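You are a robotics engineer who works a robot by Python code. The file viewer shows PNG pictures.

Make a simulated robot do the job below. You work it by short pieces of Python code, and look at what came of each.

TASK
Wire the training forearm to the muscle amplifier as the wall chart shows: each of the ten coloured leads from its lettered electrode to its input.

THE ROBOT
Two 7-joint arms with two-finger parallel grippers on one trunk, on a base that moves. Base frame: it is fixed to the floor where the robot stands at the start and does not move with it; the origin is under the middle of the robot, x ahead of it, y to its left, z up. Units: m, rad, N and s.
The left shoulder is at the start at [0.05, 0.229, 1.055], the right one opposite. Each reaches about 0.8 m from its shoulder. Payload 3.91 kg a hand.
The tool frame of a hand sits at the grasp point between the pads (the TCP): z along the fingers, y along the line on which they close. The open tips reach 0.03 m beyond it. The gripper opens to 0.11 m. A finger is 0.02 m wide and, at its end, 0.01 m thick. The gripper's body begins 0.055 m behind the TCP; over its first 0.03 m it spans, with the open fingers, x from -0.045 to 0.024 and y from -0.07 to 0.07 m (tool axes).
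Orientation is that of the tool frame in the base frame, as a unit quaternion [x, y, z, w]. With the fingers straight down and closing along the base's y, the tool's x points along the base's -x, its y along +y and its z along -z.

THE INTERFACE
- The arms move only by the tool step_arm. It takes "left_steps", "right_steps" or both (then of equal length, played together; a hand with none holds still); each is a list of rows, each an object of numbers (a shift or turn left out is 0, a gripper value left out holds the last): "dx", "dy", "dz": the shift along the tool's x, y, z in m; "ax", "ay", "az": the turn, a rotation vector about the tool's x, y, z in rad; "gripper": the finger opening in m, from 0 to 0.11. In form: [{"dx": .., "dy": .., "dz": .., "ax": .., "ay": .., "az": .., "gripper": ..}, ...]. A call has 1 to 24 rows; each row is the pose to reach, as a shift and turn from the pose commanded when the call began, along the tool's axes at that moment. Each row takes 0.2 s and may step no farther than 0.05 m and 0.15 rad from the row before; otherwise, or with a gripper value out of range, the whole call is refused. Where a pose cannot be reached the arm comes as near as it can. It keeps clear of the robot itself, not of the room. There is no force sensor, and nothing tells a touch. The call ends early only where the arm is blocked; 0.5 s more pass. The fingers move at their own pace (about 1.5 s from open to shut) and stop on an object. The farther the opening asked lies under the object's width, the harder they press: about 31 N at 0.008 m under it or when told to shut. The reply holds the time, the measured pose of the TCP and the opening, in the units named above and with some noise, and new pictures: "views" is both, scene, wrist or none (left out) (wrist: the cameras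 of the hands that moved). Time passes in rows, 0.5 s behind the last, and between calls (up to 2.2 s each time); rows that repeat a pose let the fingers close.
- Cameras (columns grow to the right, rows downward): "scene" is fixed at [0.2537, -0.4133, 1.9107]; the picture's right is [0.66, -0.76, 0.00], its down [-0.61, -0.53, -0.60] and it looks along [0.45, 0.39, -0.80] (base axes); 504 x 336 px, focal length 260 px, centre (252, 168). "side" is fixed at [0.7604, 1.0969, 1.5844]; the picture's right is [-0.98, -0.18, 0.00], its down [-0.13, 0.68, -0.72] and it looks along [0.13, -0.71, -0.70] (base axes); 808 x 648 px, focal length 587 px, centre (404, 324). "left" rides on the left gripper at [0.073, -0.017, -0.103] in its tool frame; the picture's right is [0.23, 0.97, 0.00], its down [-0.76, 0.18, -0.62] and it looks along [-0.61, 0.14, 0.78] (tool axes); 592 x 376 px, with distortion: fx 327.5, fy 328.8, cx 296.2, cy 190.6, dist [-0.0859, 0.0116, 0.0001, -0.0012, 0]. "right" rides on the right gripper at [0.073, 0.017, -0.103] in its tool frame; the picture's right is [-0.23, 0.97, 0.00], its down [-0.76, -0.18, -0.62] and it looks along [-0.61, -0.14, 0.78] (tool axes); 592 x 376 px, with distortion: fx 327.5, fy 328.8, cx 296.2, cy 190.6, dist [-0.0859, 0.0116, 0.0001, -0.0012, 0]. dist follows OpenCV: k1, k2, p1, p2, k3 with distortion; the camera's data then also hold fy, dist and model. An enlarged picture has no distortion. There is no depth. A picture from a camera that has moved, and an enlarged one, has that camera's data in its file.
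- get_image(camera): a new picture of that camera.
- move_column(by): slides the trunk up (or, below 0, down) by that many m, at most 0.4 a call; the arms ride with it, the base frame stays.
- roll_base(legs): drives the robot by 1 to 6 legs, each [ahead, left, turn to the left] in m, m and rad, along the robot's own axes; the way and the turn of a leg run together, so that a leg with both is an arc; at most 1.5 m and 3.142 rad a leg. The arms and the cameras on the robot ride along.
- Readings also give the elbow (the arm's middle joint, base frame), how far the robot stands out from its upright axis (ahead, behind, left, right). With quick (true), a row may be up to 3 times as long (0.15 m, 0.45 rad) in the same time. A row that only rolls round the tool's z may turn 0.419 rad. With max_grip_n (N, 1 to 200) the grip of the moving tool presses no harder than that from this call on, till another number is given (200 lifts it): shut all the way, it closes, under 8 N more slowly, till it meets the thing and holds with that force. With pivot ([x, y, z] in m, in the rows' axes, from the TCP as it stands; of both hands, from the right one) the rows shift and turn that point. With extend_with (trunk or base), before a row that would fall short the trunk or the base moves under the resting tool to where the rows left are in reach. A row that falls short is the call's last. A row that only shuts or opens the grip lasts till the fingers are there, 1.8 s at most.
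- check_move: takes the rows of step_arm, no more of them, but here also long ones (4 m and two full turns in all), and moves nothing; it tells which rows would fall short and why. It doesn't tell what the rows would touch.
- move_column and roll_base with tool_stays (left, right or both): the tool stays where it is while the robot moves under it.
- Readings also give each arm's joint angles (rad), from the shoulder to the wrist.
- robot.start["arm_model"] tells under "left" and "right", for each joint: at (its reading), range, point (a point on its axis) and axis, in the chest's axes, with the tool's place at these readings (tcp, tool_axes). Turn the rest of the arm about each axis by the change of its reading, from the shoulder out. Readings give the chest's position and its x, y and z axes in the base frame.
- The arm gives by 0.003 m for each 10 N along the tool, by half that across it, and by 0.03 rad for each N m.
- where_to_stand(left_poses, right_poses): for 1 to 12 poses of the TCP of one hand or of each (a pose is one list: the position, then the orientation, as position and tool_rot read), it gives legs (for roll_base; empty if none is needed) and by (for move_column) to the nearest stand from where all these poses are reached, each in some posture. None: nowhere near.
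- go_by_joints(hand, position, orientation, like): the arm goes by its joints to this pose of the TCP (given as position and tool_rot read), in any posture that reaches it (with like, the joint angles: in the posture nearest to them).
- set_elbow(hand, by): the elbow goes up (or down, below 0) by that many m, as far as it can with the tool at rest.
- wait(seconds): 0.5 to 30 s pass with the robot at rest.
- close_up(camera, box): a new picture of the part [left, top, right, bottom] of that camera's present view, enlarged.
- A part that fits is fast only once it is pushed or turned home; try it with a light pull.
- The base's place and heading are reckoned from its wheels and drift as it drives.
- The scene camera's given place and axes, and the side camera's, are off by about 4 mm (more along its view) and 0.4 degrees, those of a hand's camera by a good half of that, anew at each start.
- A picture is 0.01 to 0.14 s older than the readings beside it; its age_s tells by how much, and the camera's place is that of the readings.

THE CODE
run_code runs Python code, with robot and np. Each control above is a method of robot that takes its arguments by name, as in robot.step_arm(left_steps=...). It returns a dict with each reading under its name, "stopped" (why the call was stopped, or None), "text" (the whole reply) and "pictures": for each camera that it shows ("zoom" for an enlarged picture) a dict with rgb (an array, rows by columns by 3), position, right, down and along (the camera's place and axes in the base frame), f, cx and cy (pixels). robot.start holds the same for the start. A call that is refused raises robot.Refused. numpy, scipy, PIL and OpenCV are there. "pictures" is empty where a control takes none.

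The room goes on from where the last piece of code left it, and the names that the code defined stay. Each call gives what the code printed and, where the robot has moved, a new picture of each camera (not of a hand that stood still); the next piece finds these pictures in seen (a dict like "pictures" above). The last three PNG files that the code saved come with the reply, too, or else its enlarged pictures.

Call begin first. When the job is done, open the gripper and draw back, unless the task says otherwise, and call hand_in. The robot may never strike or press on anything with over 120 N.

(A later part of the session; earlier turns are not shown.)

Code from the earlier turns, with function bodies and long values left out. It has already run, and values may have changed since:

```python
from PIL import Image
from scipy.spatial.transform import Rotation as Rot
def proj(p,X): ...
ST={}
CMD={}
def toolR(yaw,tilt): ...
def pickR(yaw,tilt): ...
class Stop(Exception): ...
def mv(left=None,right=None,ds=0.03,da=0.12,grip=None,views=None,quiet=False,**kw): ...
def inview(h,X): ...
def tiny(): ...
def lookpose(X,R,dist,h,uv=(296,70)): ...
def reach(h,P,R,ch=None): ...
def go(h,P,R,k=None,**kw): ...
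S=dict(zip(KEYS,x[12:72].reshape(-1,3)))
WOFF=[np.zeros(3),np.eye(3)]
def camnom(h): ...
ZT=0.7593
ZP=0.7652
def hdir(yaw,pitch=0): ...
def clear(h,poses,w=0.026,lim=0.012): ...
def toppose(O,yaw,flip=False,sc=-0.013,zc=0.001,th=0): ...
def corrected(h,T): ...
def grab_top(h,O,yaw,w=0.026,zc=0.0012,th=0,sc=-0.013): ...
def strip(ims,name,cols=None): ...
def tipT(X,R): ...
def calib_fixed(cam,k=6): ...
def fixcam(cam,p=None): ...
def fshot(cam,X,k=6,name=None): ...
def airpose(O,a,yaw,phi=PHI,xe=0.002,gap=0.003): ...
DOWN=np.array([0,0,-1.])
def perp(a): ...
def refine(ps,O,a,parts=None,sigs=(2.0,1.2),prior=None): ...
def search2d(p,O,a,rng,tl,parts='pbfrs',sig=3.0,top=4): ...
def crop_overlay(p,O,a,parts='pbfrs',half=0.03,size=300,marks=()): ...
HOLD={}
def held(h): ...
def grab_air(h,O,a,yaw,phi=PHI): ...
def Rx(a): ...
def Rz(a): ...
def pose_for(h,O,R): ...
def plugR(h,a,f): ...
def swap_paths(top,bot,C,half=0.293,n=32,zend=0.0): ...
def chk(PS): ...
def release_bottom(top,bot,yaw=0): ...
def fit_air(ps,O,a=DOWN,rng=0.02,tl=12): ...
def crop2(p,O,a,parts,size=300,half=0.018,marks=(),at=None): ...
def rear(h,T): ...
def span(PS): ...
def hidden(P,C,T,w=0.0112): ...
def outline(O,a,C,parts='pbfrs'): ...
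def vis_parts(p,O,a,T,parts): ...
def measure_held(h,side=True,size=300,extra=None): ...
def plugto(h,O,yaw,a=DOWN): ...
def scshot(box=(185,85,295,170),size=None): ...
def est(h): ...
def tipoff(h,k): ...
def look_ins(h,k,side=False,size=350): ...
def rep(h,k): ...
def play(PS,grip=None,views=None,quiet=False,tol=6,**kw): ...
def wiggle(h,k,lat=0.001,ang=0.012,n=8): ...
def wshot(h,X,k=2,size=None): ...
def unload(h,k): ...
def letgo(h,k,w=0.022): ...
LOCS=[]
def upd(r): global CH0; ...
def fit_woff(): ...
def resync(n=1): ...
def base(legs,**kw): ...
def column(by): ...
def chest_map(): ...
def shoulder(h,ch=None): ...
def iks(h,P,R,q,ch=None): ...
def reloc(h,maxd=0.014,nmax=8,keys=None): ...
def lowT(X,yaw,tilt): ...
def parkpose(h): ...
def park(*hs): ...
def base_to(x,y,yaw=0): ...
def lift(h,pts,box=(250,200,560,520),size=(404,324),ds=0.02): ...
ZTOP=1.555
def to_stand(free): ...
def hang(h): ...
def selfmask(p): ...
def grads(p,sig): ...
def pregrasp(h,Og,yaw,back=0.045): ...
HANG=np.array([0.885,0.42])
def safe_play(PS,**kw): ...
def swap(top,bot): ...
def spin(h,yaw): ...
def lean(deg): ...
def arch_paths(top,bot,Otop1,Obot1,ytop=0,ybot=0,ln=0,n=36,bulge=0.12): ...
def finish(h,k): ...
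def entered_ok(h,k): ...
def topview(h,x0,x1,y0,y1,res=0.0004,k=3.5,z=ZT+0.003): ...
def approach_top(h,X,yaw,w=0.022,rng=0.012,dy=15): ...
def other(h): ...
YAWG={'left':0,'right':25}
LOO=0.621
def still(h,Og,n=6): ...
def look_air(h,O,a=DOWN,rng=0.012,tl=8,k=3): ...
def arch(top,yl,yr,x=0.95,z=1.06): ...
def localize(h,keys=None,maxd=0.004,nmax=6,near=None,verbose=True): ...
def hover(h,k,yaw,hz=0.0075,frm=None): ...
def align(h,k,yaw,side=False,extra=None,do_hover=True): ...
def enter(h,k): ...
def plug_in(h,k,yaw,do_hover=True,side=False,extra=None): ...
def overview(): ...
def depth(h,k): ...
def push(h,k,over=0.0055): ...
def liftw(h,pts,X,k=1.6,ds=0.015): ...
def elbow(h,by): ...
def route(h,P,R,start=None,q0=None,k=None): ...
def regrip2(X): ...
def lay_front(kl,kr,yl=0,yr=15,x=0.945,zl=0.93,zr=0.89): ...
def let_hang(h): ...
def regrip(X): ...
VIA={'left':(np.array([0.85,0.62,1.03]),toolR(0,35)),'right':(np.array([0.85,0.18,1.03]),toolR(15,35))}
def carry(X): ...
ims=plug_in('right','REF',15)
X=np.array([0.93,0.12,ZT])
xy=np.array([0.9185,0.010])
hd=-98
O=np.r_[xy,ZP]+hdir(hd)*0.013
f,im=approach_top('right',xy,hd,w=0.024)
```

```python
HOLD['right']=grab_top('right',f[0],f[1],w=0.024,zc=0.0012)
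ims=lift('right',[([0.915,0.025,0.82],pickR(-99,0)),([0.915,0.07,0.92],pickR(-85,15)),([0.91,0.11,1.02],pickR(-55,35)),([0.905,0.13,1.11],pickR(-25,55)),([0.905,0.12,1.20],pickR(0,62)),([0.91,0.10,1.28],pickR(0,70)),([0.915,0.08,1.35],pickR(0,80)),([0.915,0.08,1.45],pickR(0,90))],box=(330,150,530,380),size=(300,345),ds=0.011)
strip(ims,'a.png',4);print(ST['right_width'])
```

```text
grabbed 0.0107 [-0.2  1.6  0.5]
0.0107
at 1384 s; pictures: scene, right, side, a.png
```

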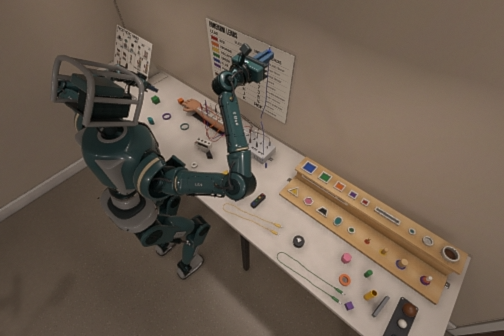

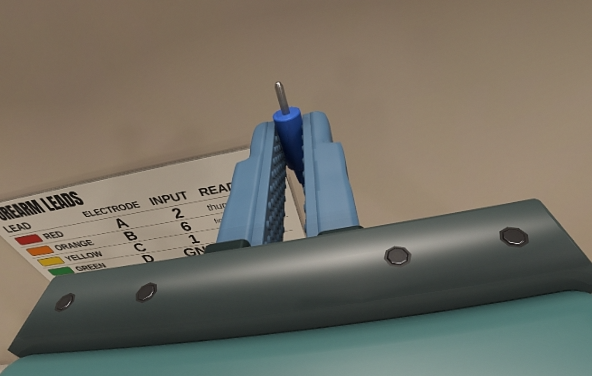

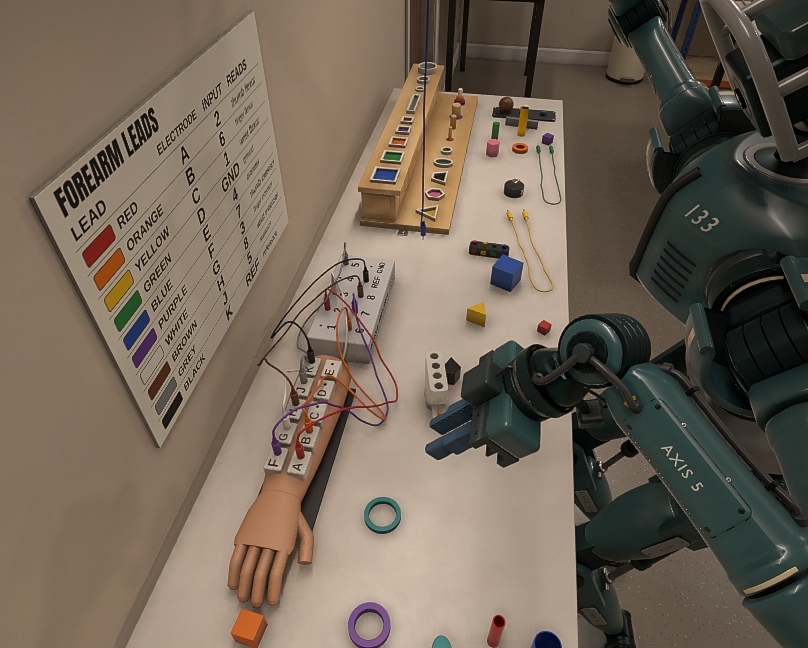

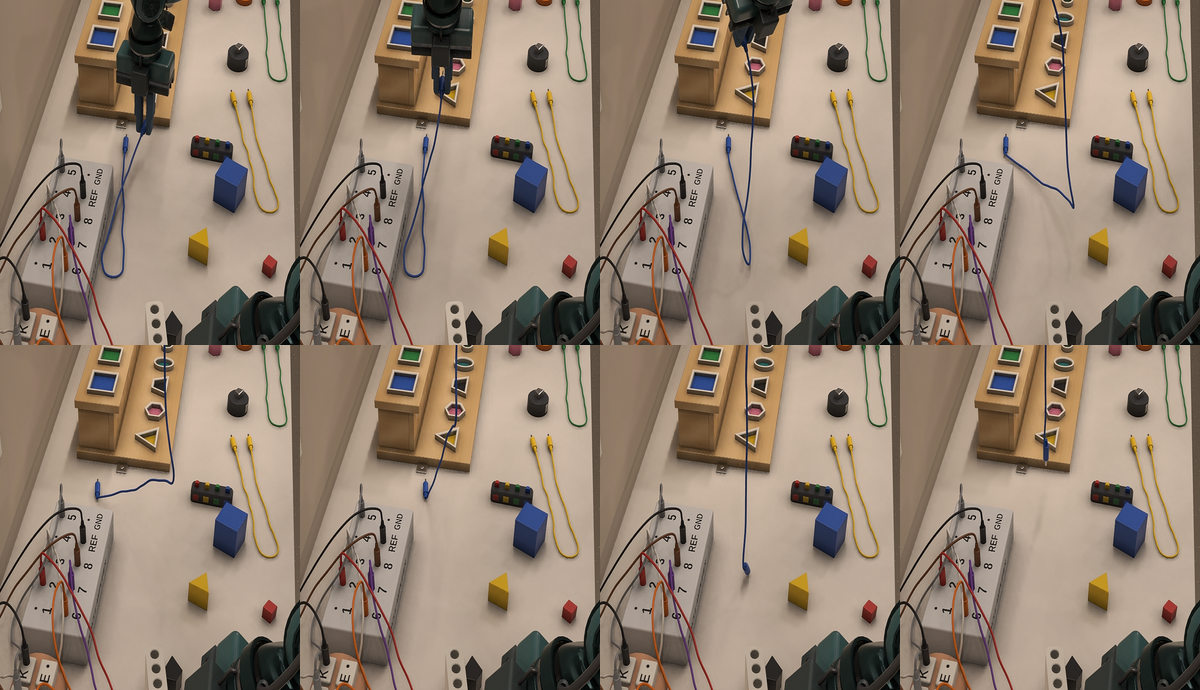

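```python
carry('right');ims=regrip('right');print(ST['left_width'],ST['right_width'])
ims+=arch('left',S['E'][1]+0.01,S['4'][1]-0.02);strip(ims,'a.png')
```

```text
air [0.8814 0.4179 0.9334] [ 0.008 -0.001 -1.   ] score 0.86 0.94
air [0.8814 0.4179 0.9334] [ 0.009 -0.001 -1.   ] score 0.86 0.94
clear {}
before closing [ 6.6 -1.4 36.3] [ 0.641 -0.005  0.768]
width 0.0111
left held [ 7.9  0.1 36.9] [0.634 0.002 0.773] tip moved [-0.5  0.1 -1.4] score 0.75 [34]
right elbow [0.7345, 0.1352, 1.0223] [ 1.18  0.13 -1.94  1.98 -0.45 -1.96  1.78] [-0.1  2.3 -0.7]
air [0.8846 0.4211 0.9328] [-0.027 -0.006 -1.   ] score 0.85 0.93
air [0.8846 0.4212 0.9326] [-0.027 -0.005 -1.   ] score 0.85 0.93
clear {}
before closing [ 6.4 -1.1 37.7] [ 0.644 -0.005  0.765]
width 0.0108
right held [ 6.2 -0.1 37.3] [ 0.637 -0.002  0.771] tip moved [ 0.  -0.1  0.5] score 0.81 [36, 48]
0.0111 0.0108
left held [ 7.7  0.3 36.6] [0.638 0.011 0.77 ] tip moved [-0.3  0.3  0.4] score 0.7 [34, 40]
at 1451 s; pictures: scene, right, left, side, a.png
```

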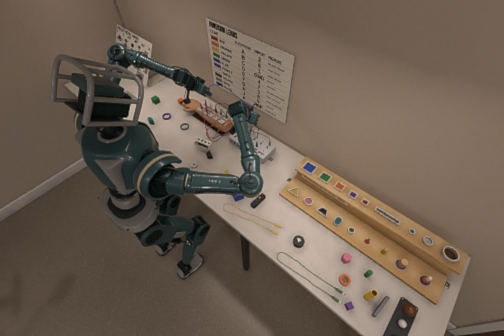

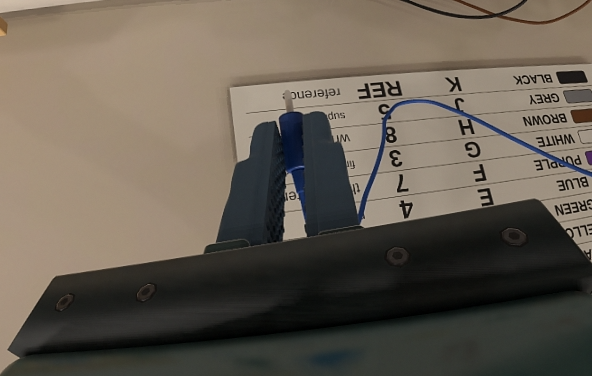

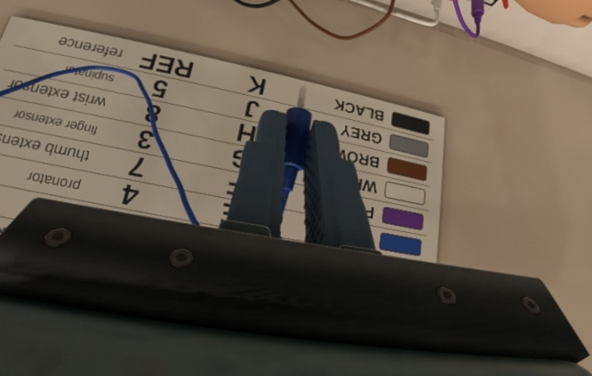

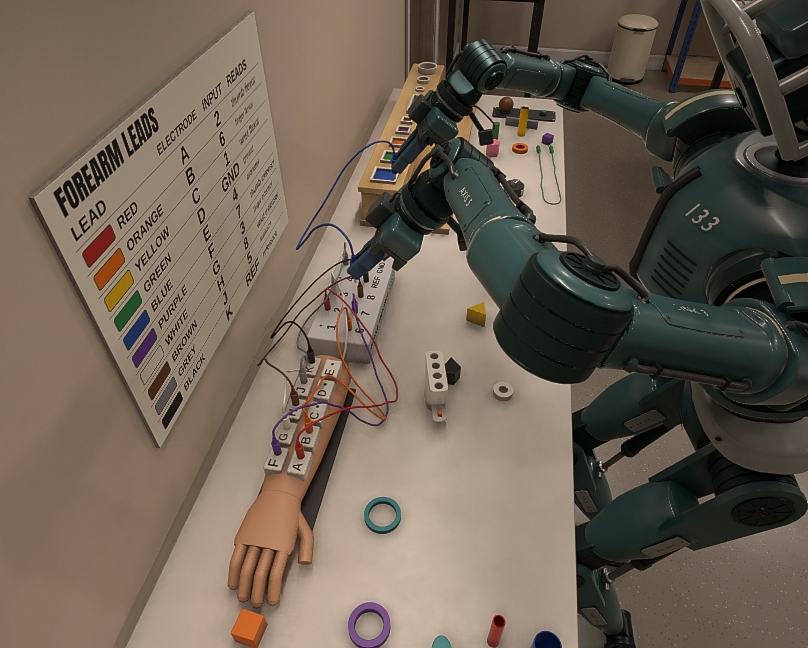

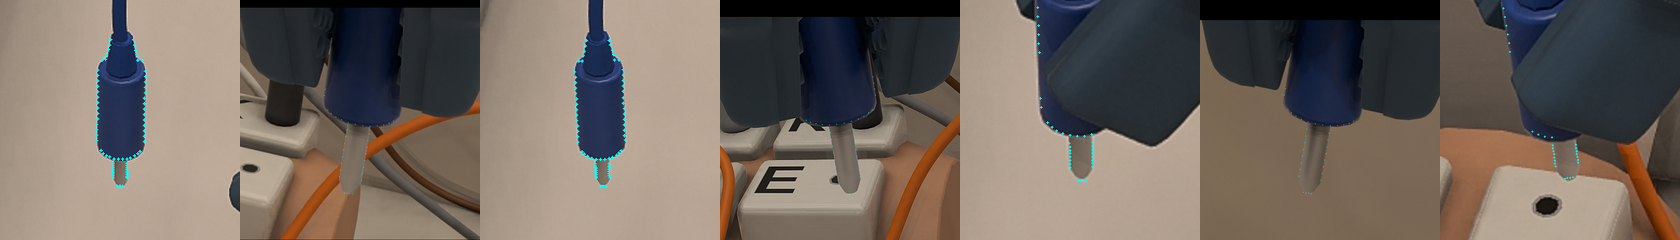

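```python
mv(left=plugto('left',[1.0,S['E'][1],1.0],0),right=plugto('right',[1.03,S['4'][1]-0.015,1.0],15),ds=0.02,quiet=True)
mv(left=plugto('left',[1.003,S['E'][1],0.92],0),right=plugto('right',[1.05,S['4'][1]-0.015,0.94],20),ds=0.015,quiet=True)
ims=align('left','E',0)
ims.append(wshot('left',S['E']+[0,0,0.015],2,(550,350)));strip(ims,'a.png')
```

```text
left loc ['E', 'D', 'C', '1'] [ 0.4 -0.7 -0.7  1.9  4.6 -0.5] res 1.5
left held [ 7.7  0.2 36.6] [0.631 0.008 0.775] tip moved [ 0.2 -0.1  0. ] score 0.77 [32]
off [[1.1, -1.0, 7.2], [0.4, -0.2, 5.2]] [-0.4  0.4  2.4]
at 1458 s; pictures: scene, right, left, side, a.png
```

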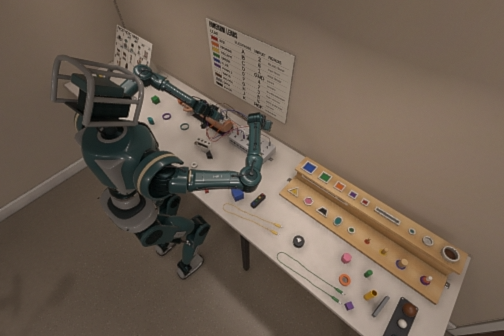

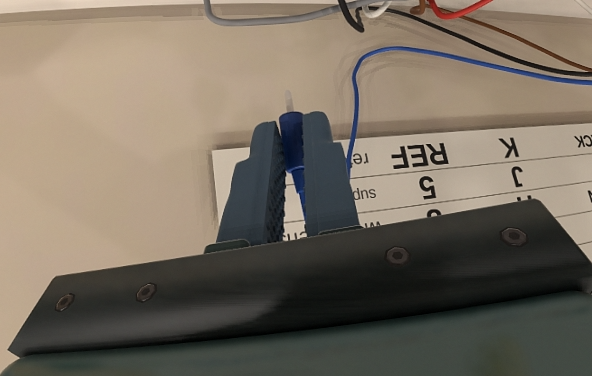

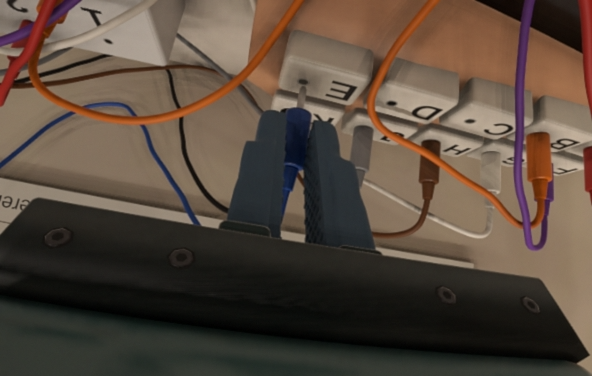

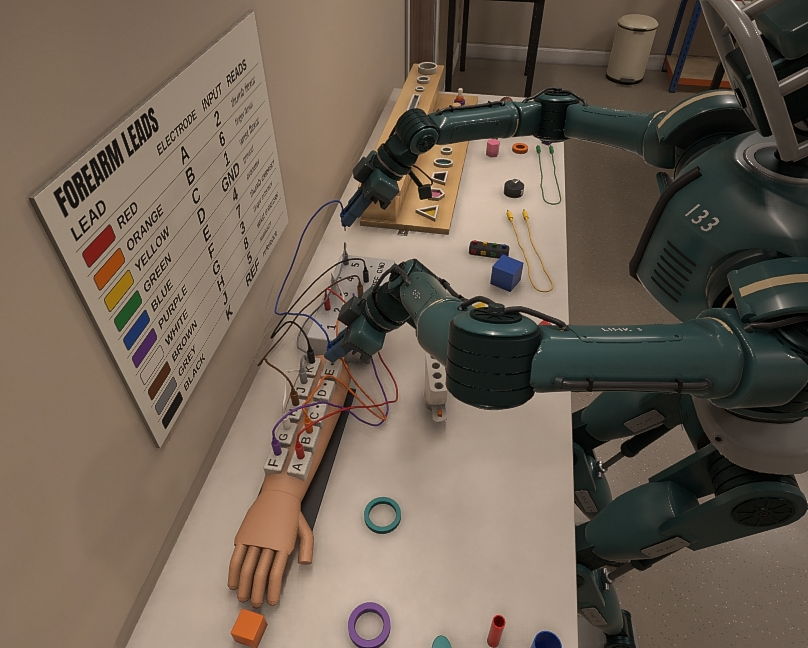

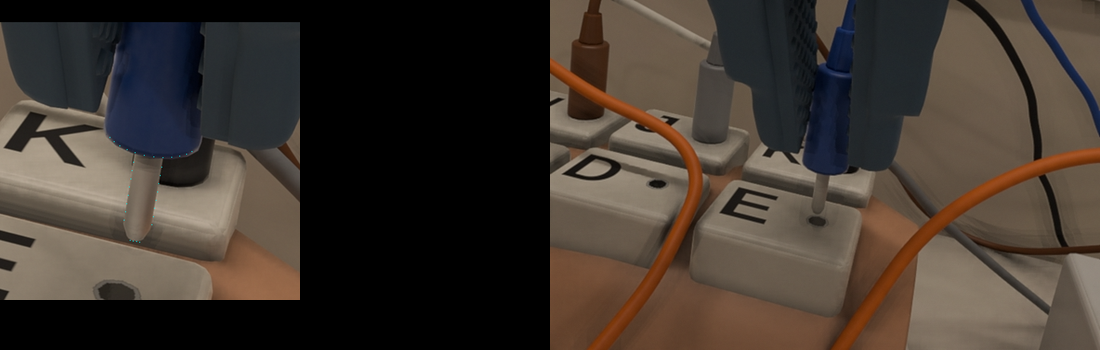

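```python
ims=enter('left','E');print(entered_ok('left','E'))
if entered_ok('left','E'):
    ims+=finish('left','E');strip(ims,'a.png');park('left')
    mv(right=plugto('right',[1.048,S['4'][1]-0.006,0.895],25),ds=0.01,quiet=True)
    strip([Image.fromarray(fshot('side',S['4']+[0,0,0.03],6)['rgb']).resize((555,445)),wshot('right',S['4']+[0,0,0.04],1.8,(700,445))],'c.png')
else: strip(ims,'a.png')
```

```text
entered [-0.23 -0.02 -2.79]
True
push 0.0055 [ -0.16   0.06 -14.11] -14.19 2
light pull [ -0.23   0.02 -14.03]
at 1473 s; pictures: scene, right, left, side, a.png, c.png
```

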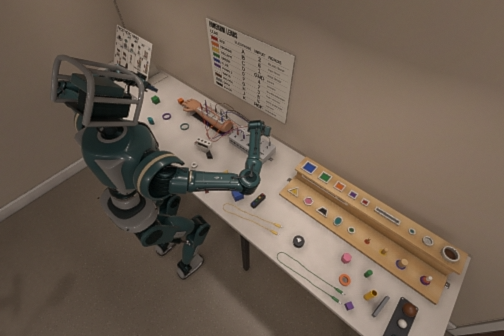

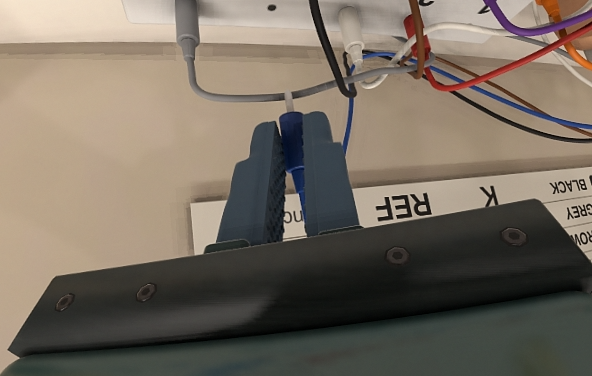

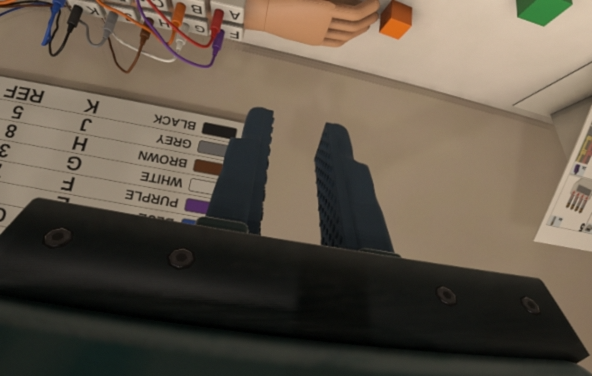

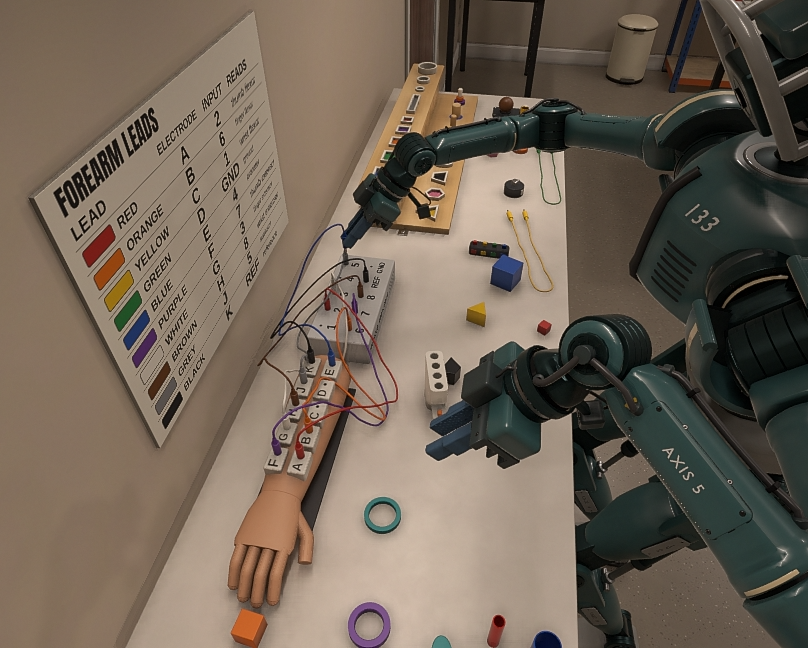

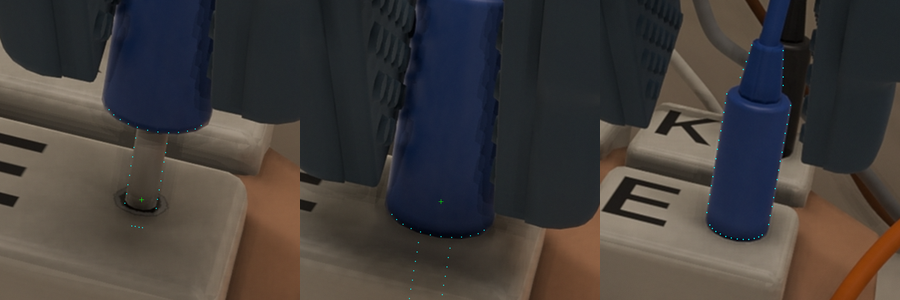

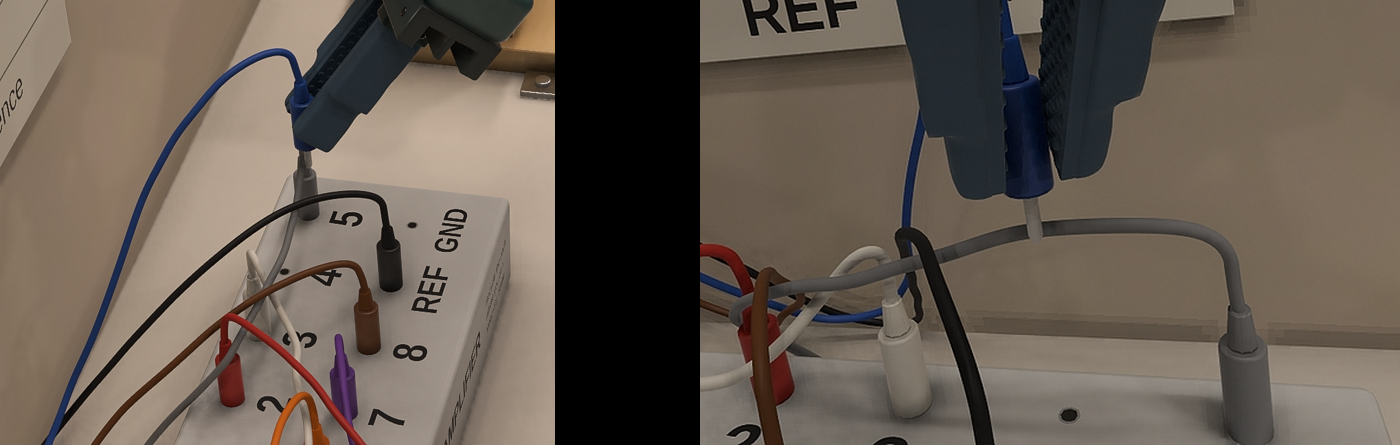

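```python
y4=S['4'][1]
mv(right=plugto('right',[1.040,y4-0.012,0.88],28),ds=0.01,quiet=True)
mv(right=plugto('right',[1.042,y4-0.011,0.842],28),ds=0.006,quiet=True)
ims=[wshot('right',S['4']+[0,0,0.03],1.6,(600,381))]
mv(right=plugto('right',[1.060,y4-0.002,0.838],28),ds=0.004,quiet=True)
ims+=[wshot('right',S['4']+[0,0,0.03],1.6,(600,381)),Image.fromarray(fshot('side',S['4']+[0,0,0.03],7)['rgb']).resize((475,381))];strip(ims,'a.png')
```

```text
at 1478 s; pictures: scene, right, side, a.png
```

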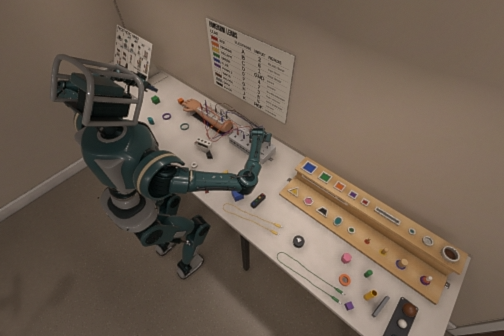

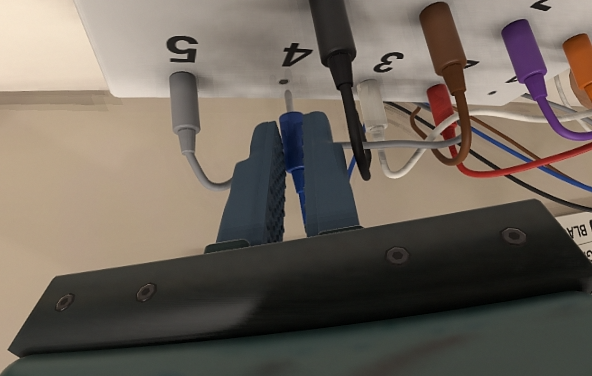

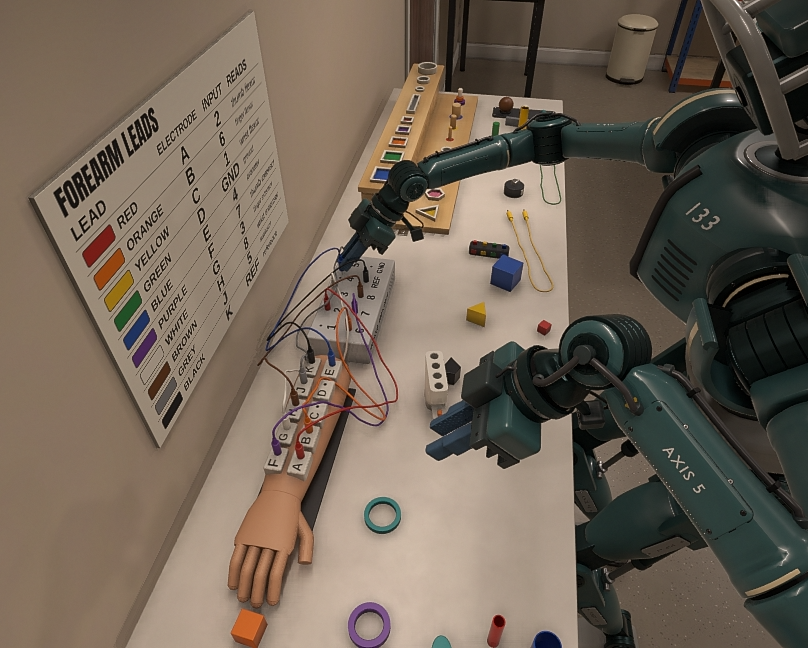

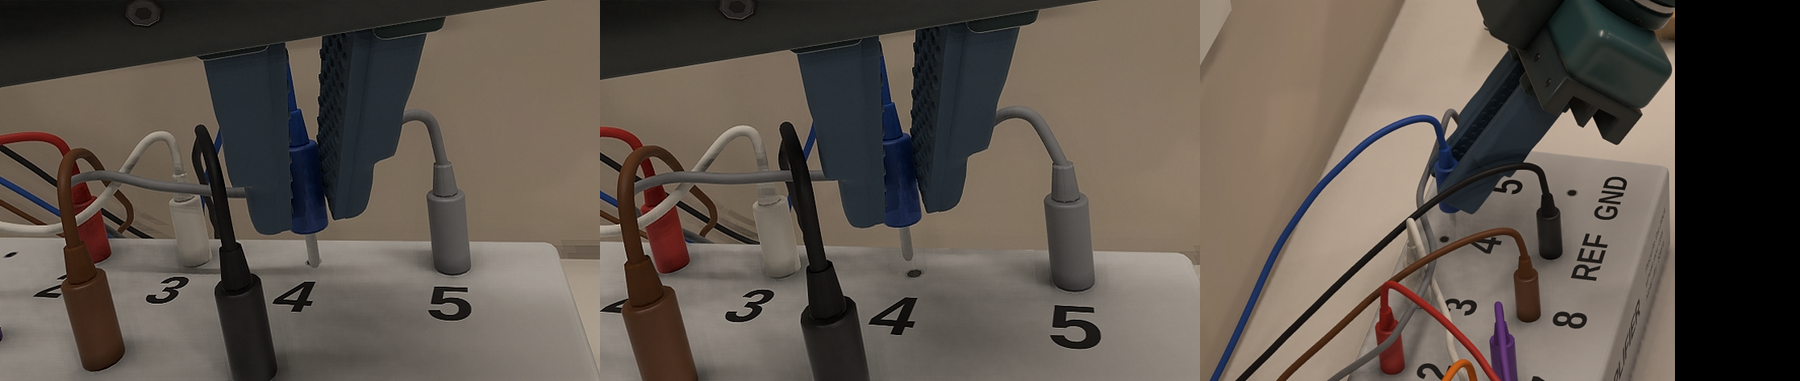

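```python
ims=align('right','4',28,do_hover=False)
ims+=enter('right','4');print(entered_ok('right','4'));strip(ims,'a.png')
```

```text
right loc ['4', '1'] [-0.2  0.5  0.1 -1.   0.   1. ] res 0.3
right held [ 6.3  0.3 37.3] [0.629 0.002 0.777] tip moved [-0.1  0.4 -0.1] score 0.7 [35]
off [[-0.2, 1.2, 7.7], [0.4, 0.4, 5.4]] [0.3 0.2 2.2]
entered [-0.3  -0.41 -2.41]
True
at 1480 s; pictures: scene, right, side, a.png
```

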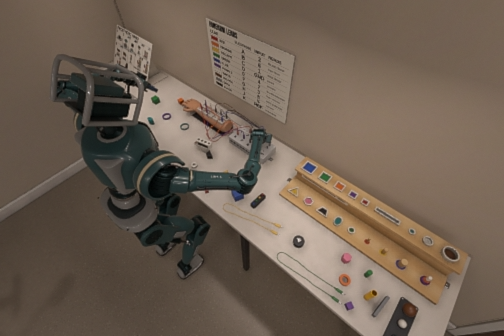

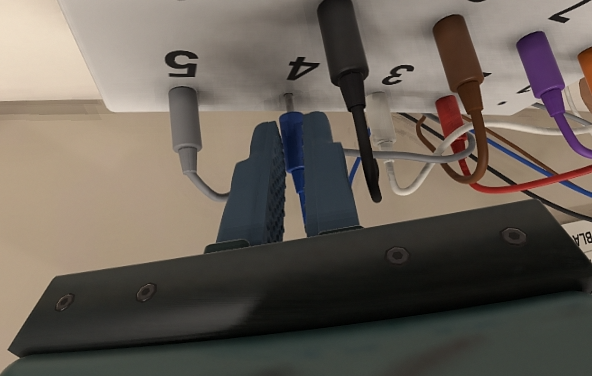

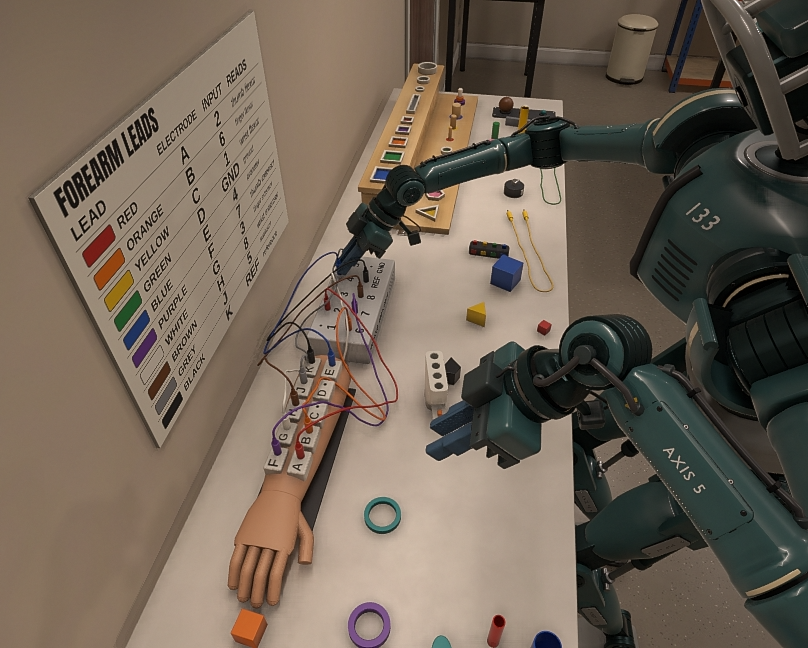

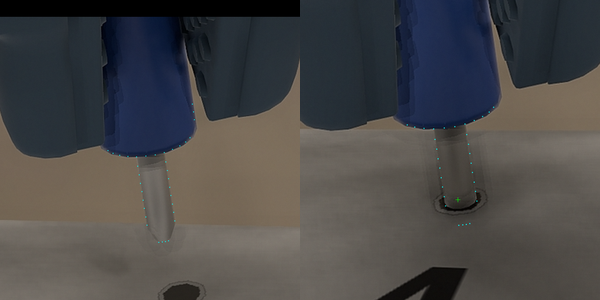

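```python
ims=finish('right','4');strip(ims,'a.png');overview()
```

```text
push 0.0055 [  0.94  -0.01 -15.16] -14.75 1
push 0.0065 [  0.88   0.07 -15.05] -14.65 1
light pull [  0.04  -0.05 -14.37]
at 1500 s; pictures: scene, right, left, side, a.png, b.png
```

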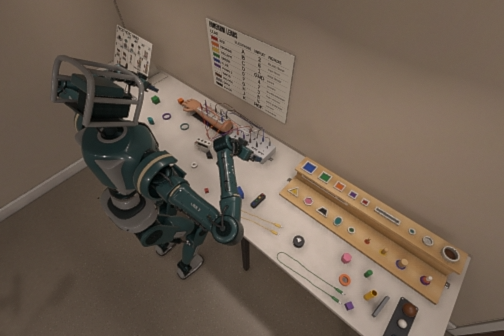

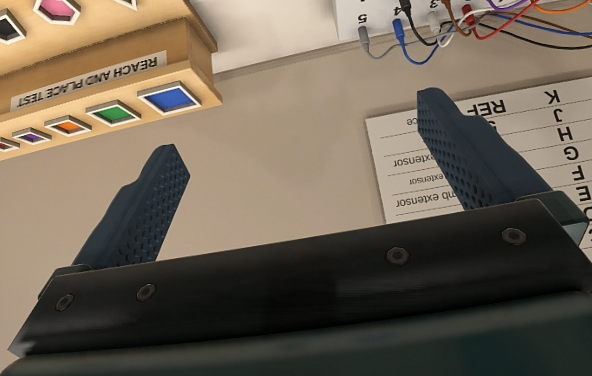

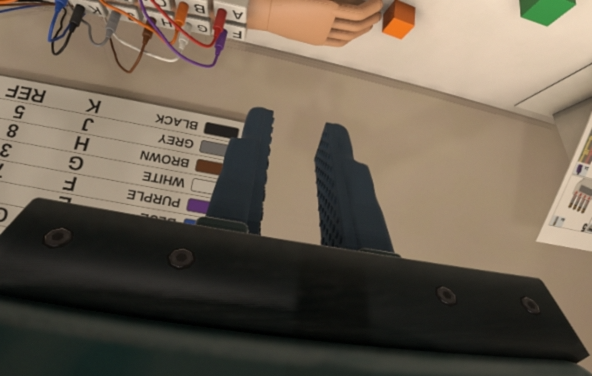

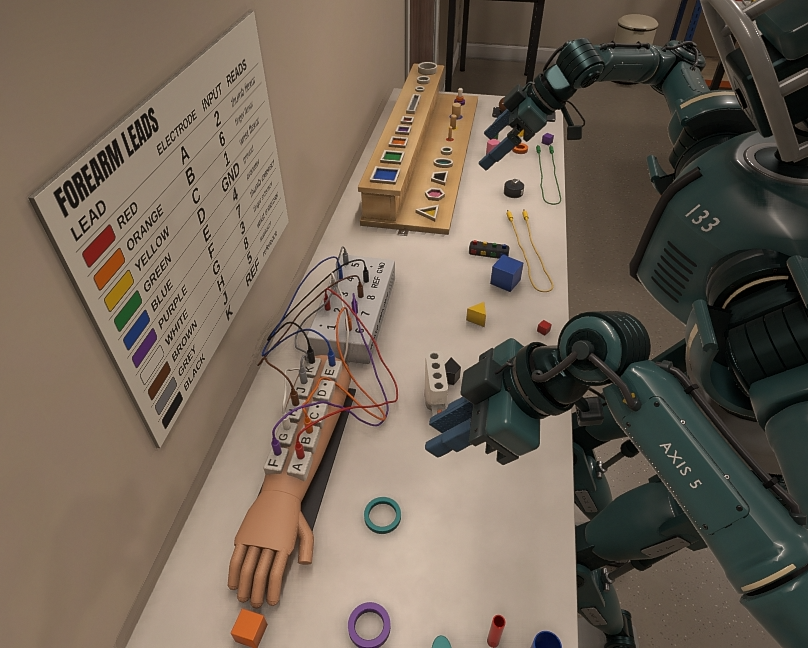

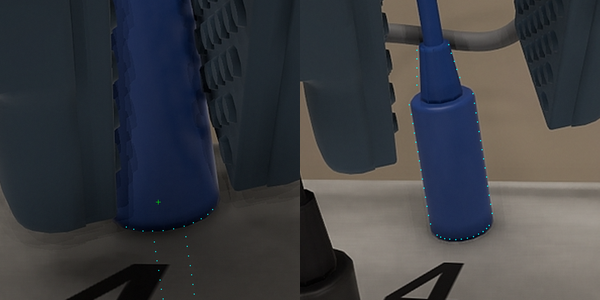

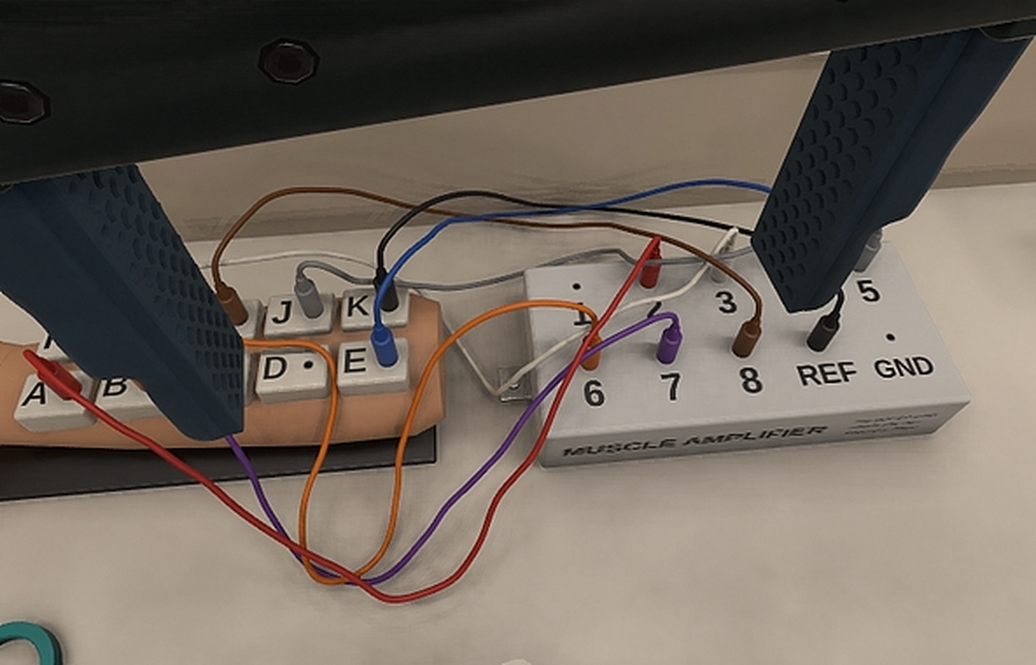

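```python
VP2=lookpose(np.array([1.01,0.335,0.83]),toolR(-14,5),0.325,'left',(296,75));print(VP2[0],reach('left',*VP2))
go('left',*VP2,grip={'left':0.03},quiet=True)
C=camnom('left')['position']
for k in ['C','D','1','GND']:print(k,inview('left',S[k]),np.linalg.norm(S[k]-C).round(3),hidden(S[k][None],C,est('left'),ST['left_width']),proj(camnom('left'),S[k]).round())
W_keep=(WOFF[0].copy(),WOFF[1].copy());print(reloc('left',0.016));print(WOFF[0]-W_keep[0],Rot.from_matrix(WOFF[1]@W_keep[1].T).as_rotvec())
```

```text
[0.9586 0.3389 1.033 ] 0.5709866175077913
C True 0.374 [False] [529.  84.]
D True 0.349 [False] [484.  83.]
1 True 0.363 [False] [305. 119.]
GND True 0.387 [False] [115.  73.]
left reloc ['D', '1', 'C', 'GND'] [-0.6  0.1 -0.9  0.8  1.2 -0.4] res 1.3
True
[-0.0002  0.0002 -0.0001] [ 0.0001  0.     -0.0001]
at 1503 s; pictures: scene, left, side, 2497_zoom.png, 2498_zoom.png, 2499_zoom.png
```

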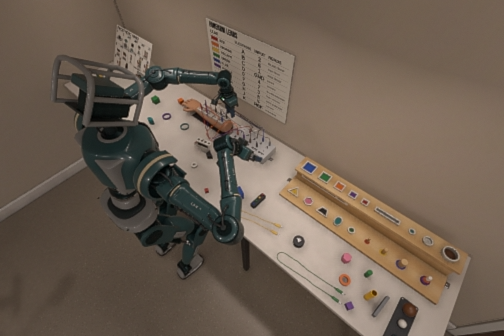

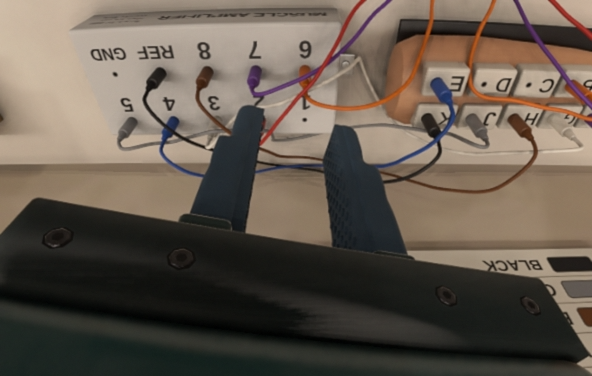

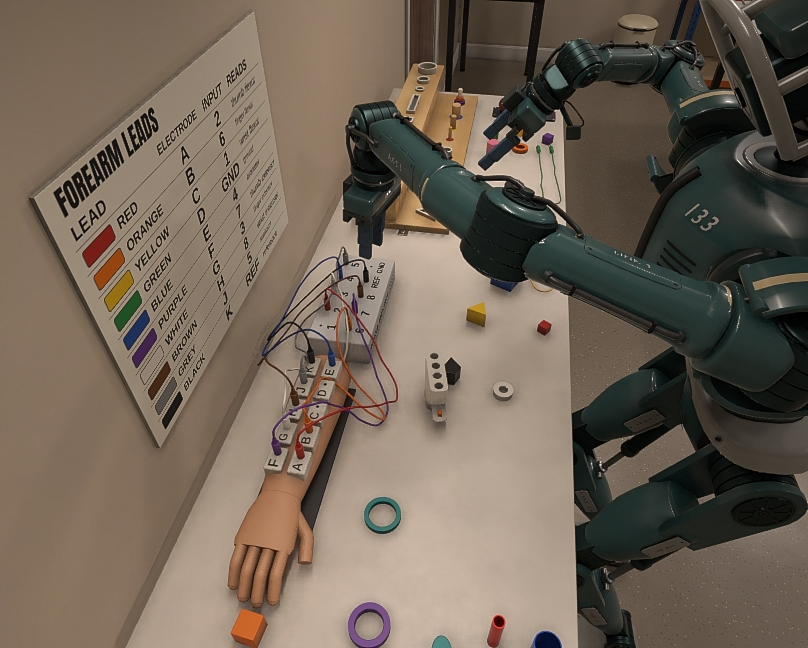

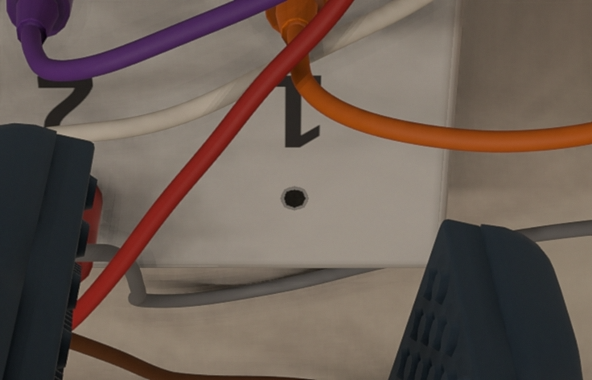

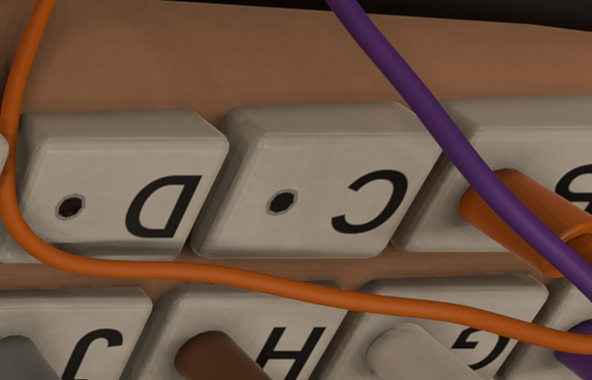

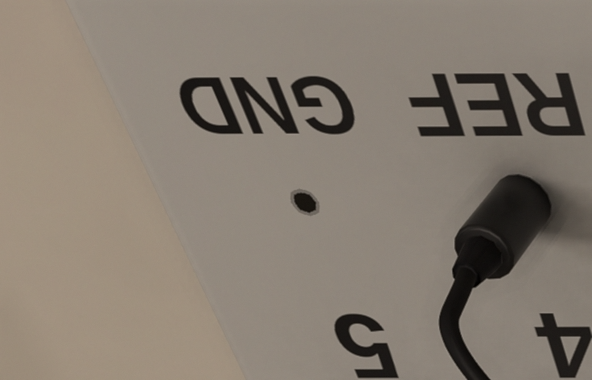

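```python
def carry2():
    X,Y='right','left';c,C=chest_map();O=CMD[X][0]+CMD[X][1]@HOLD[X][0];Rr=plugR(X,-DOWN,[1,0,0])
    go(X,*pose_for(X,np.r_[O[:2],ZTOP],Rr),quiet=True);park(Y)
    mv(**{X:pose_for(X,np.array([c[0]+0.47,c[1]-0.24,ZTOP]),Rr)},ds=0.015,quiet=True)
    base_to(0.40,0.40);go(Y,*VP2,grip={Y:0.03},quiet=True);ok=reloc(Y,0.016) and reloc(Y,0.004)
    if not ok:raise Stop('reloc failed')
    LOCS.pop(0);fit_woff()
def carry3():
    X,Y='right','left';Rr=plugR(X,-DOWN,[1,0,0])
    go(Y,*VIA[Y],grip={Y:0.06},quiet=True)
    mv(**{X:pose_for(X,np.r_[HANG,ZTOP],Rr)},ds=0.015,quiet=True)
    Og=np.r_[HANG,ZTOP-LOO];pregrasp(Y,Og,YAWG[Y],0.09);hang(X);upd(robot.wait(seconds=8));pregrasp(Y,Og,YAWG[Y]);upd(robot.wait(seconds=8))
park('left');base_to(0.19,0.12)
X=np.array([0.70,-0.04,ZT])
go('right',*lookpose(X,toolR(0,-5),0.38,'right',(296,95)),grip={'right':0.11},quiet=True)
topview('right',0.58,0.84,-0.32,0.18,0.0004,3).save('a.png')
```

```text
base [0.1922, 0.1154, -0.037] [0.1905, 0.1178, 1.1481]
at 1514 s; pictures: scene, right, left, side, a.png
```

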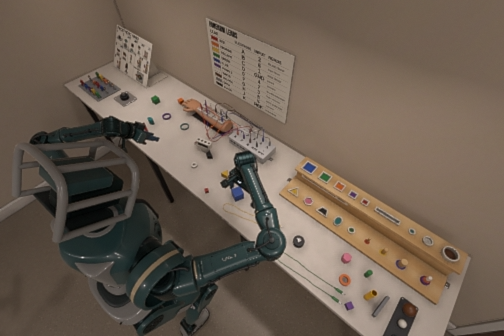

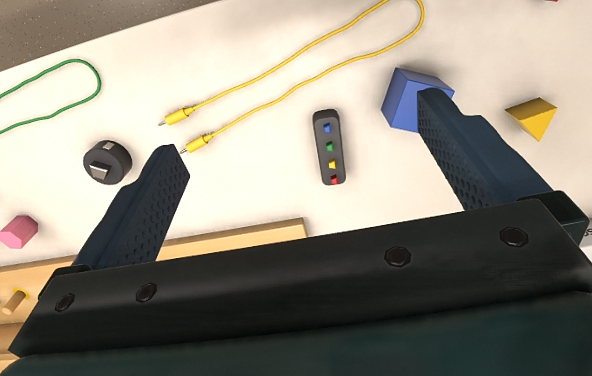

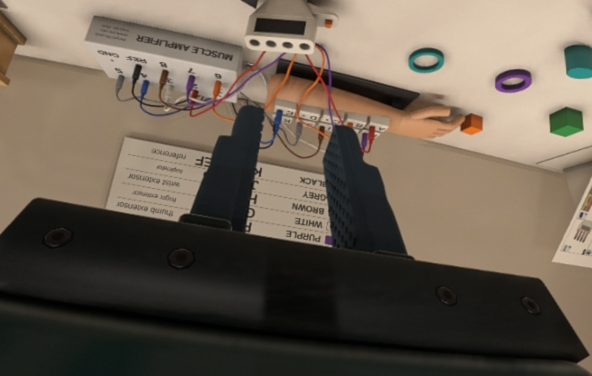

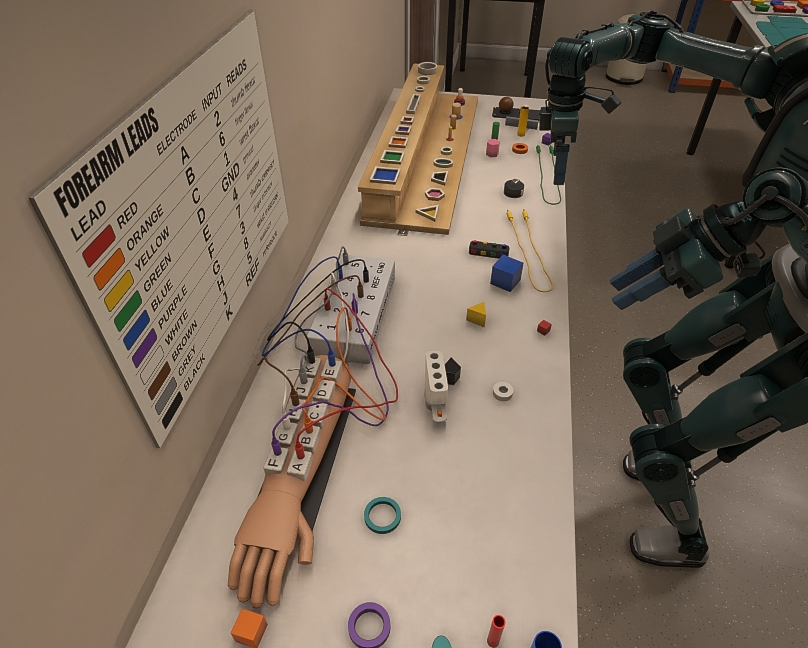

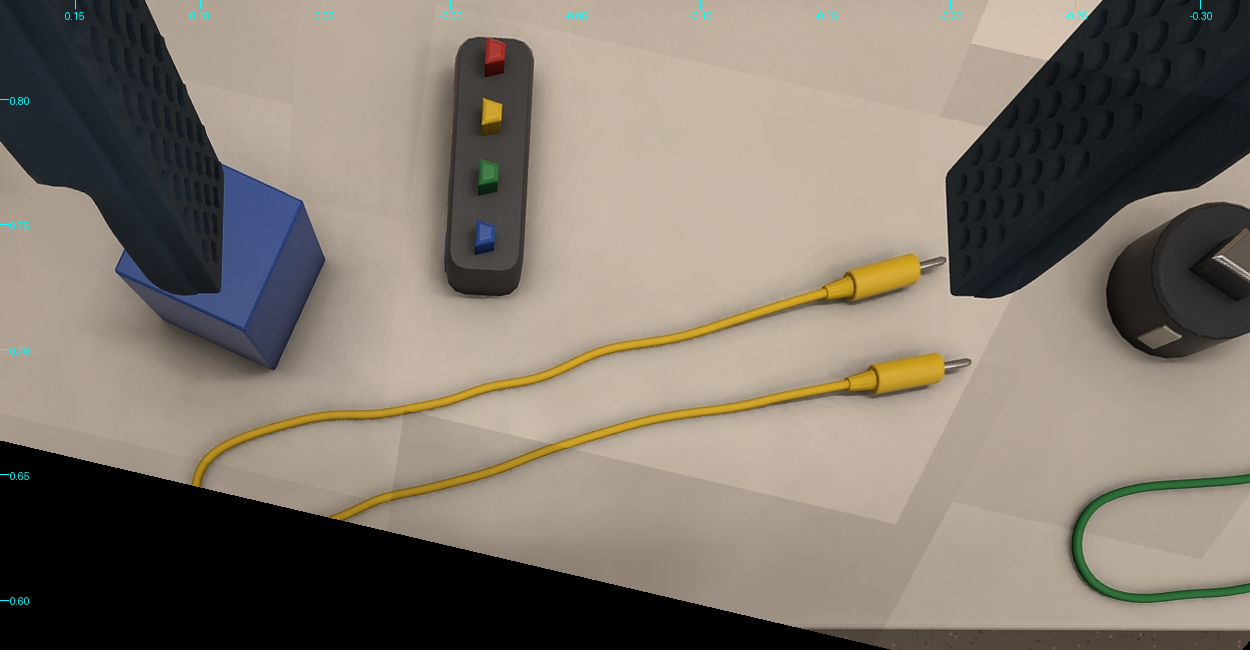

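```python
xy=np.array([0.729,-0.173]);hd=-73
f,im=approach_top('right',xy,hd,w=0.024);im.save('a.png')
```

```text
plug [ 0.7299 -0.1843  0.7652] -76.4 0.75 {}
at 1519 s; pictures: scene, right, side, a.png
```

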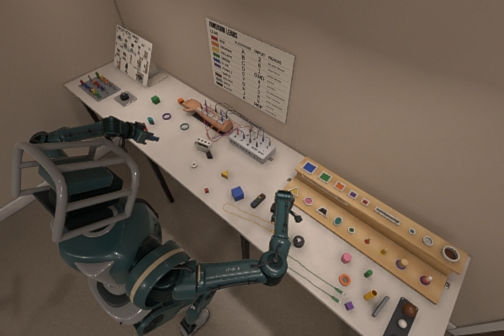

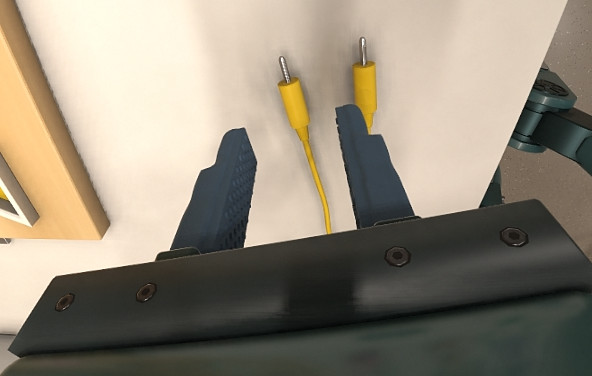

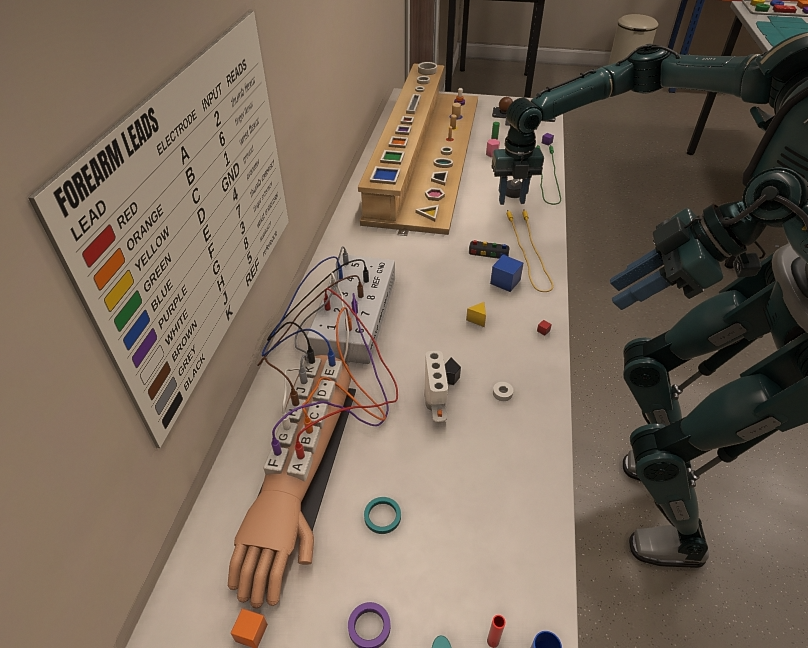

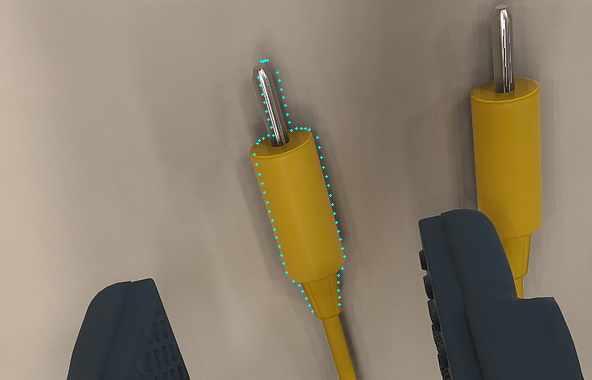

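```python
HOLD['right']=grab_top('right',f[0]+[0.0007,0,0],-74.5,w=0.024,zc=0.0012)
ims=lift('right',[([0.72,-0.16,0.82],pickR(-74,0)),([0.70,-0.115,0.92],pickR(-65,15)),([0.685,-0.075,1.01],pickR(-45,35)),([0.68,-0.06,1.09],pickR(-25,50))],box=(440,130,640,360),size=(300,345),ds=0.011)
strip(ims,'a.png',4);print(ST['right_width'])
```

```text
grabbed 0.0106 [ 0.1 -0.2  0.8]
0.0106
at 1530 s; pictures: scene, right, side, a.png
```

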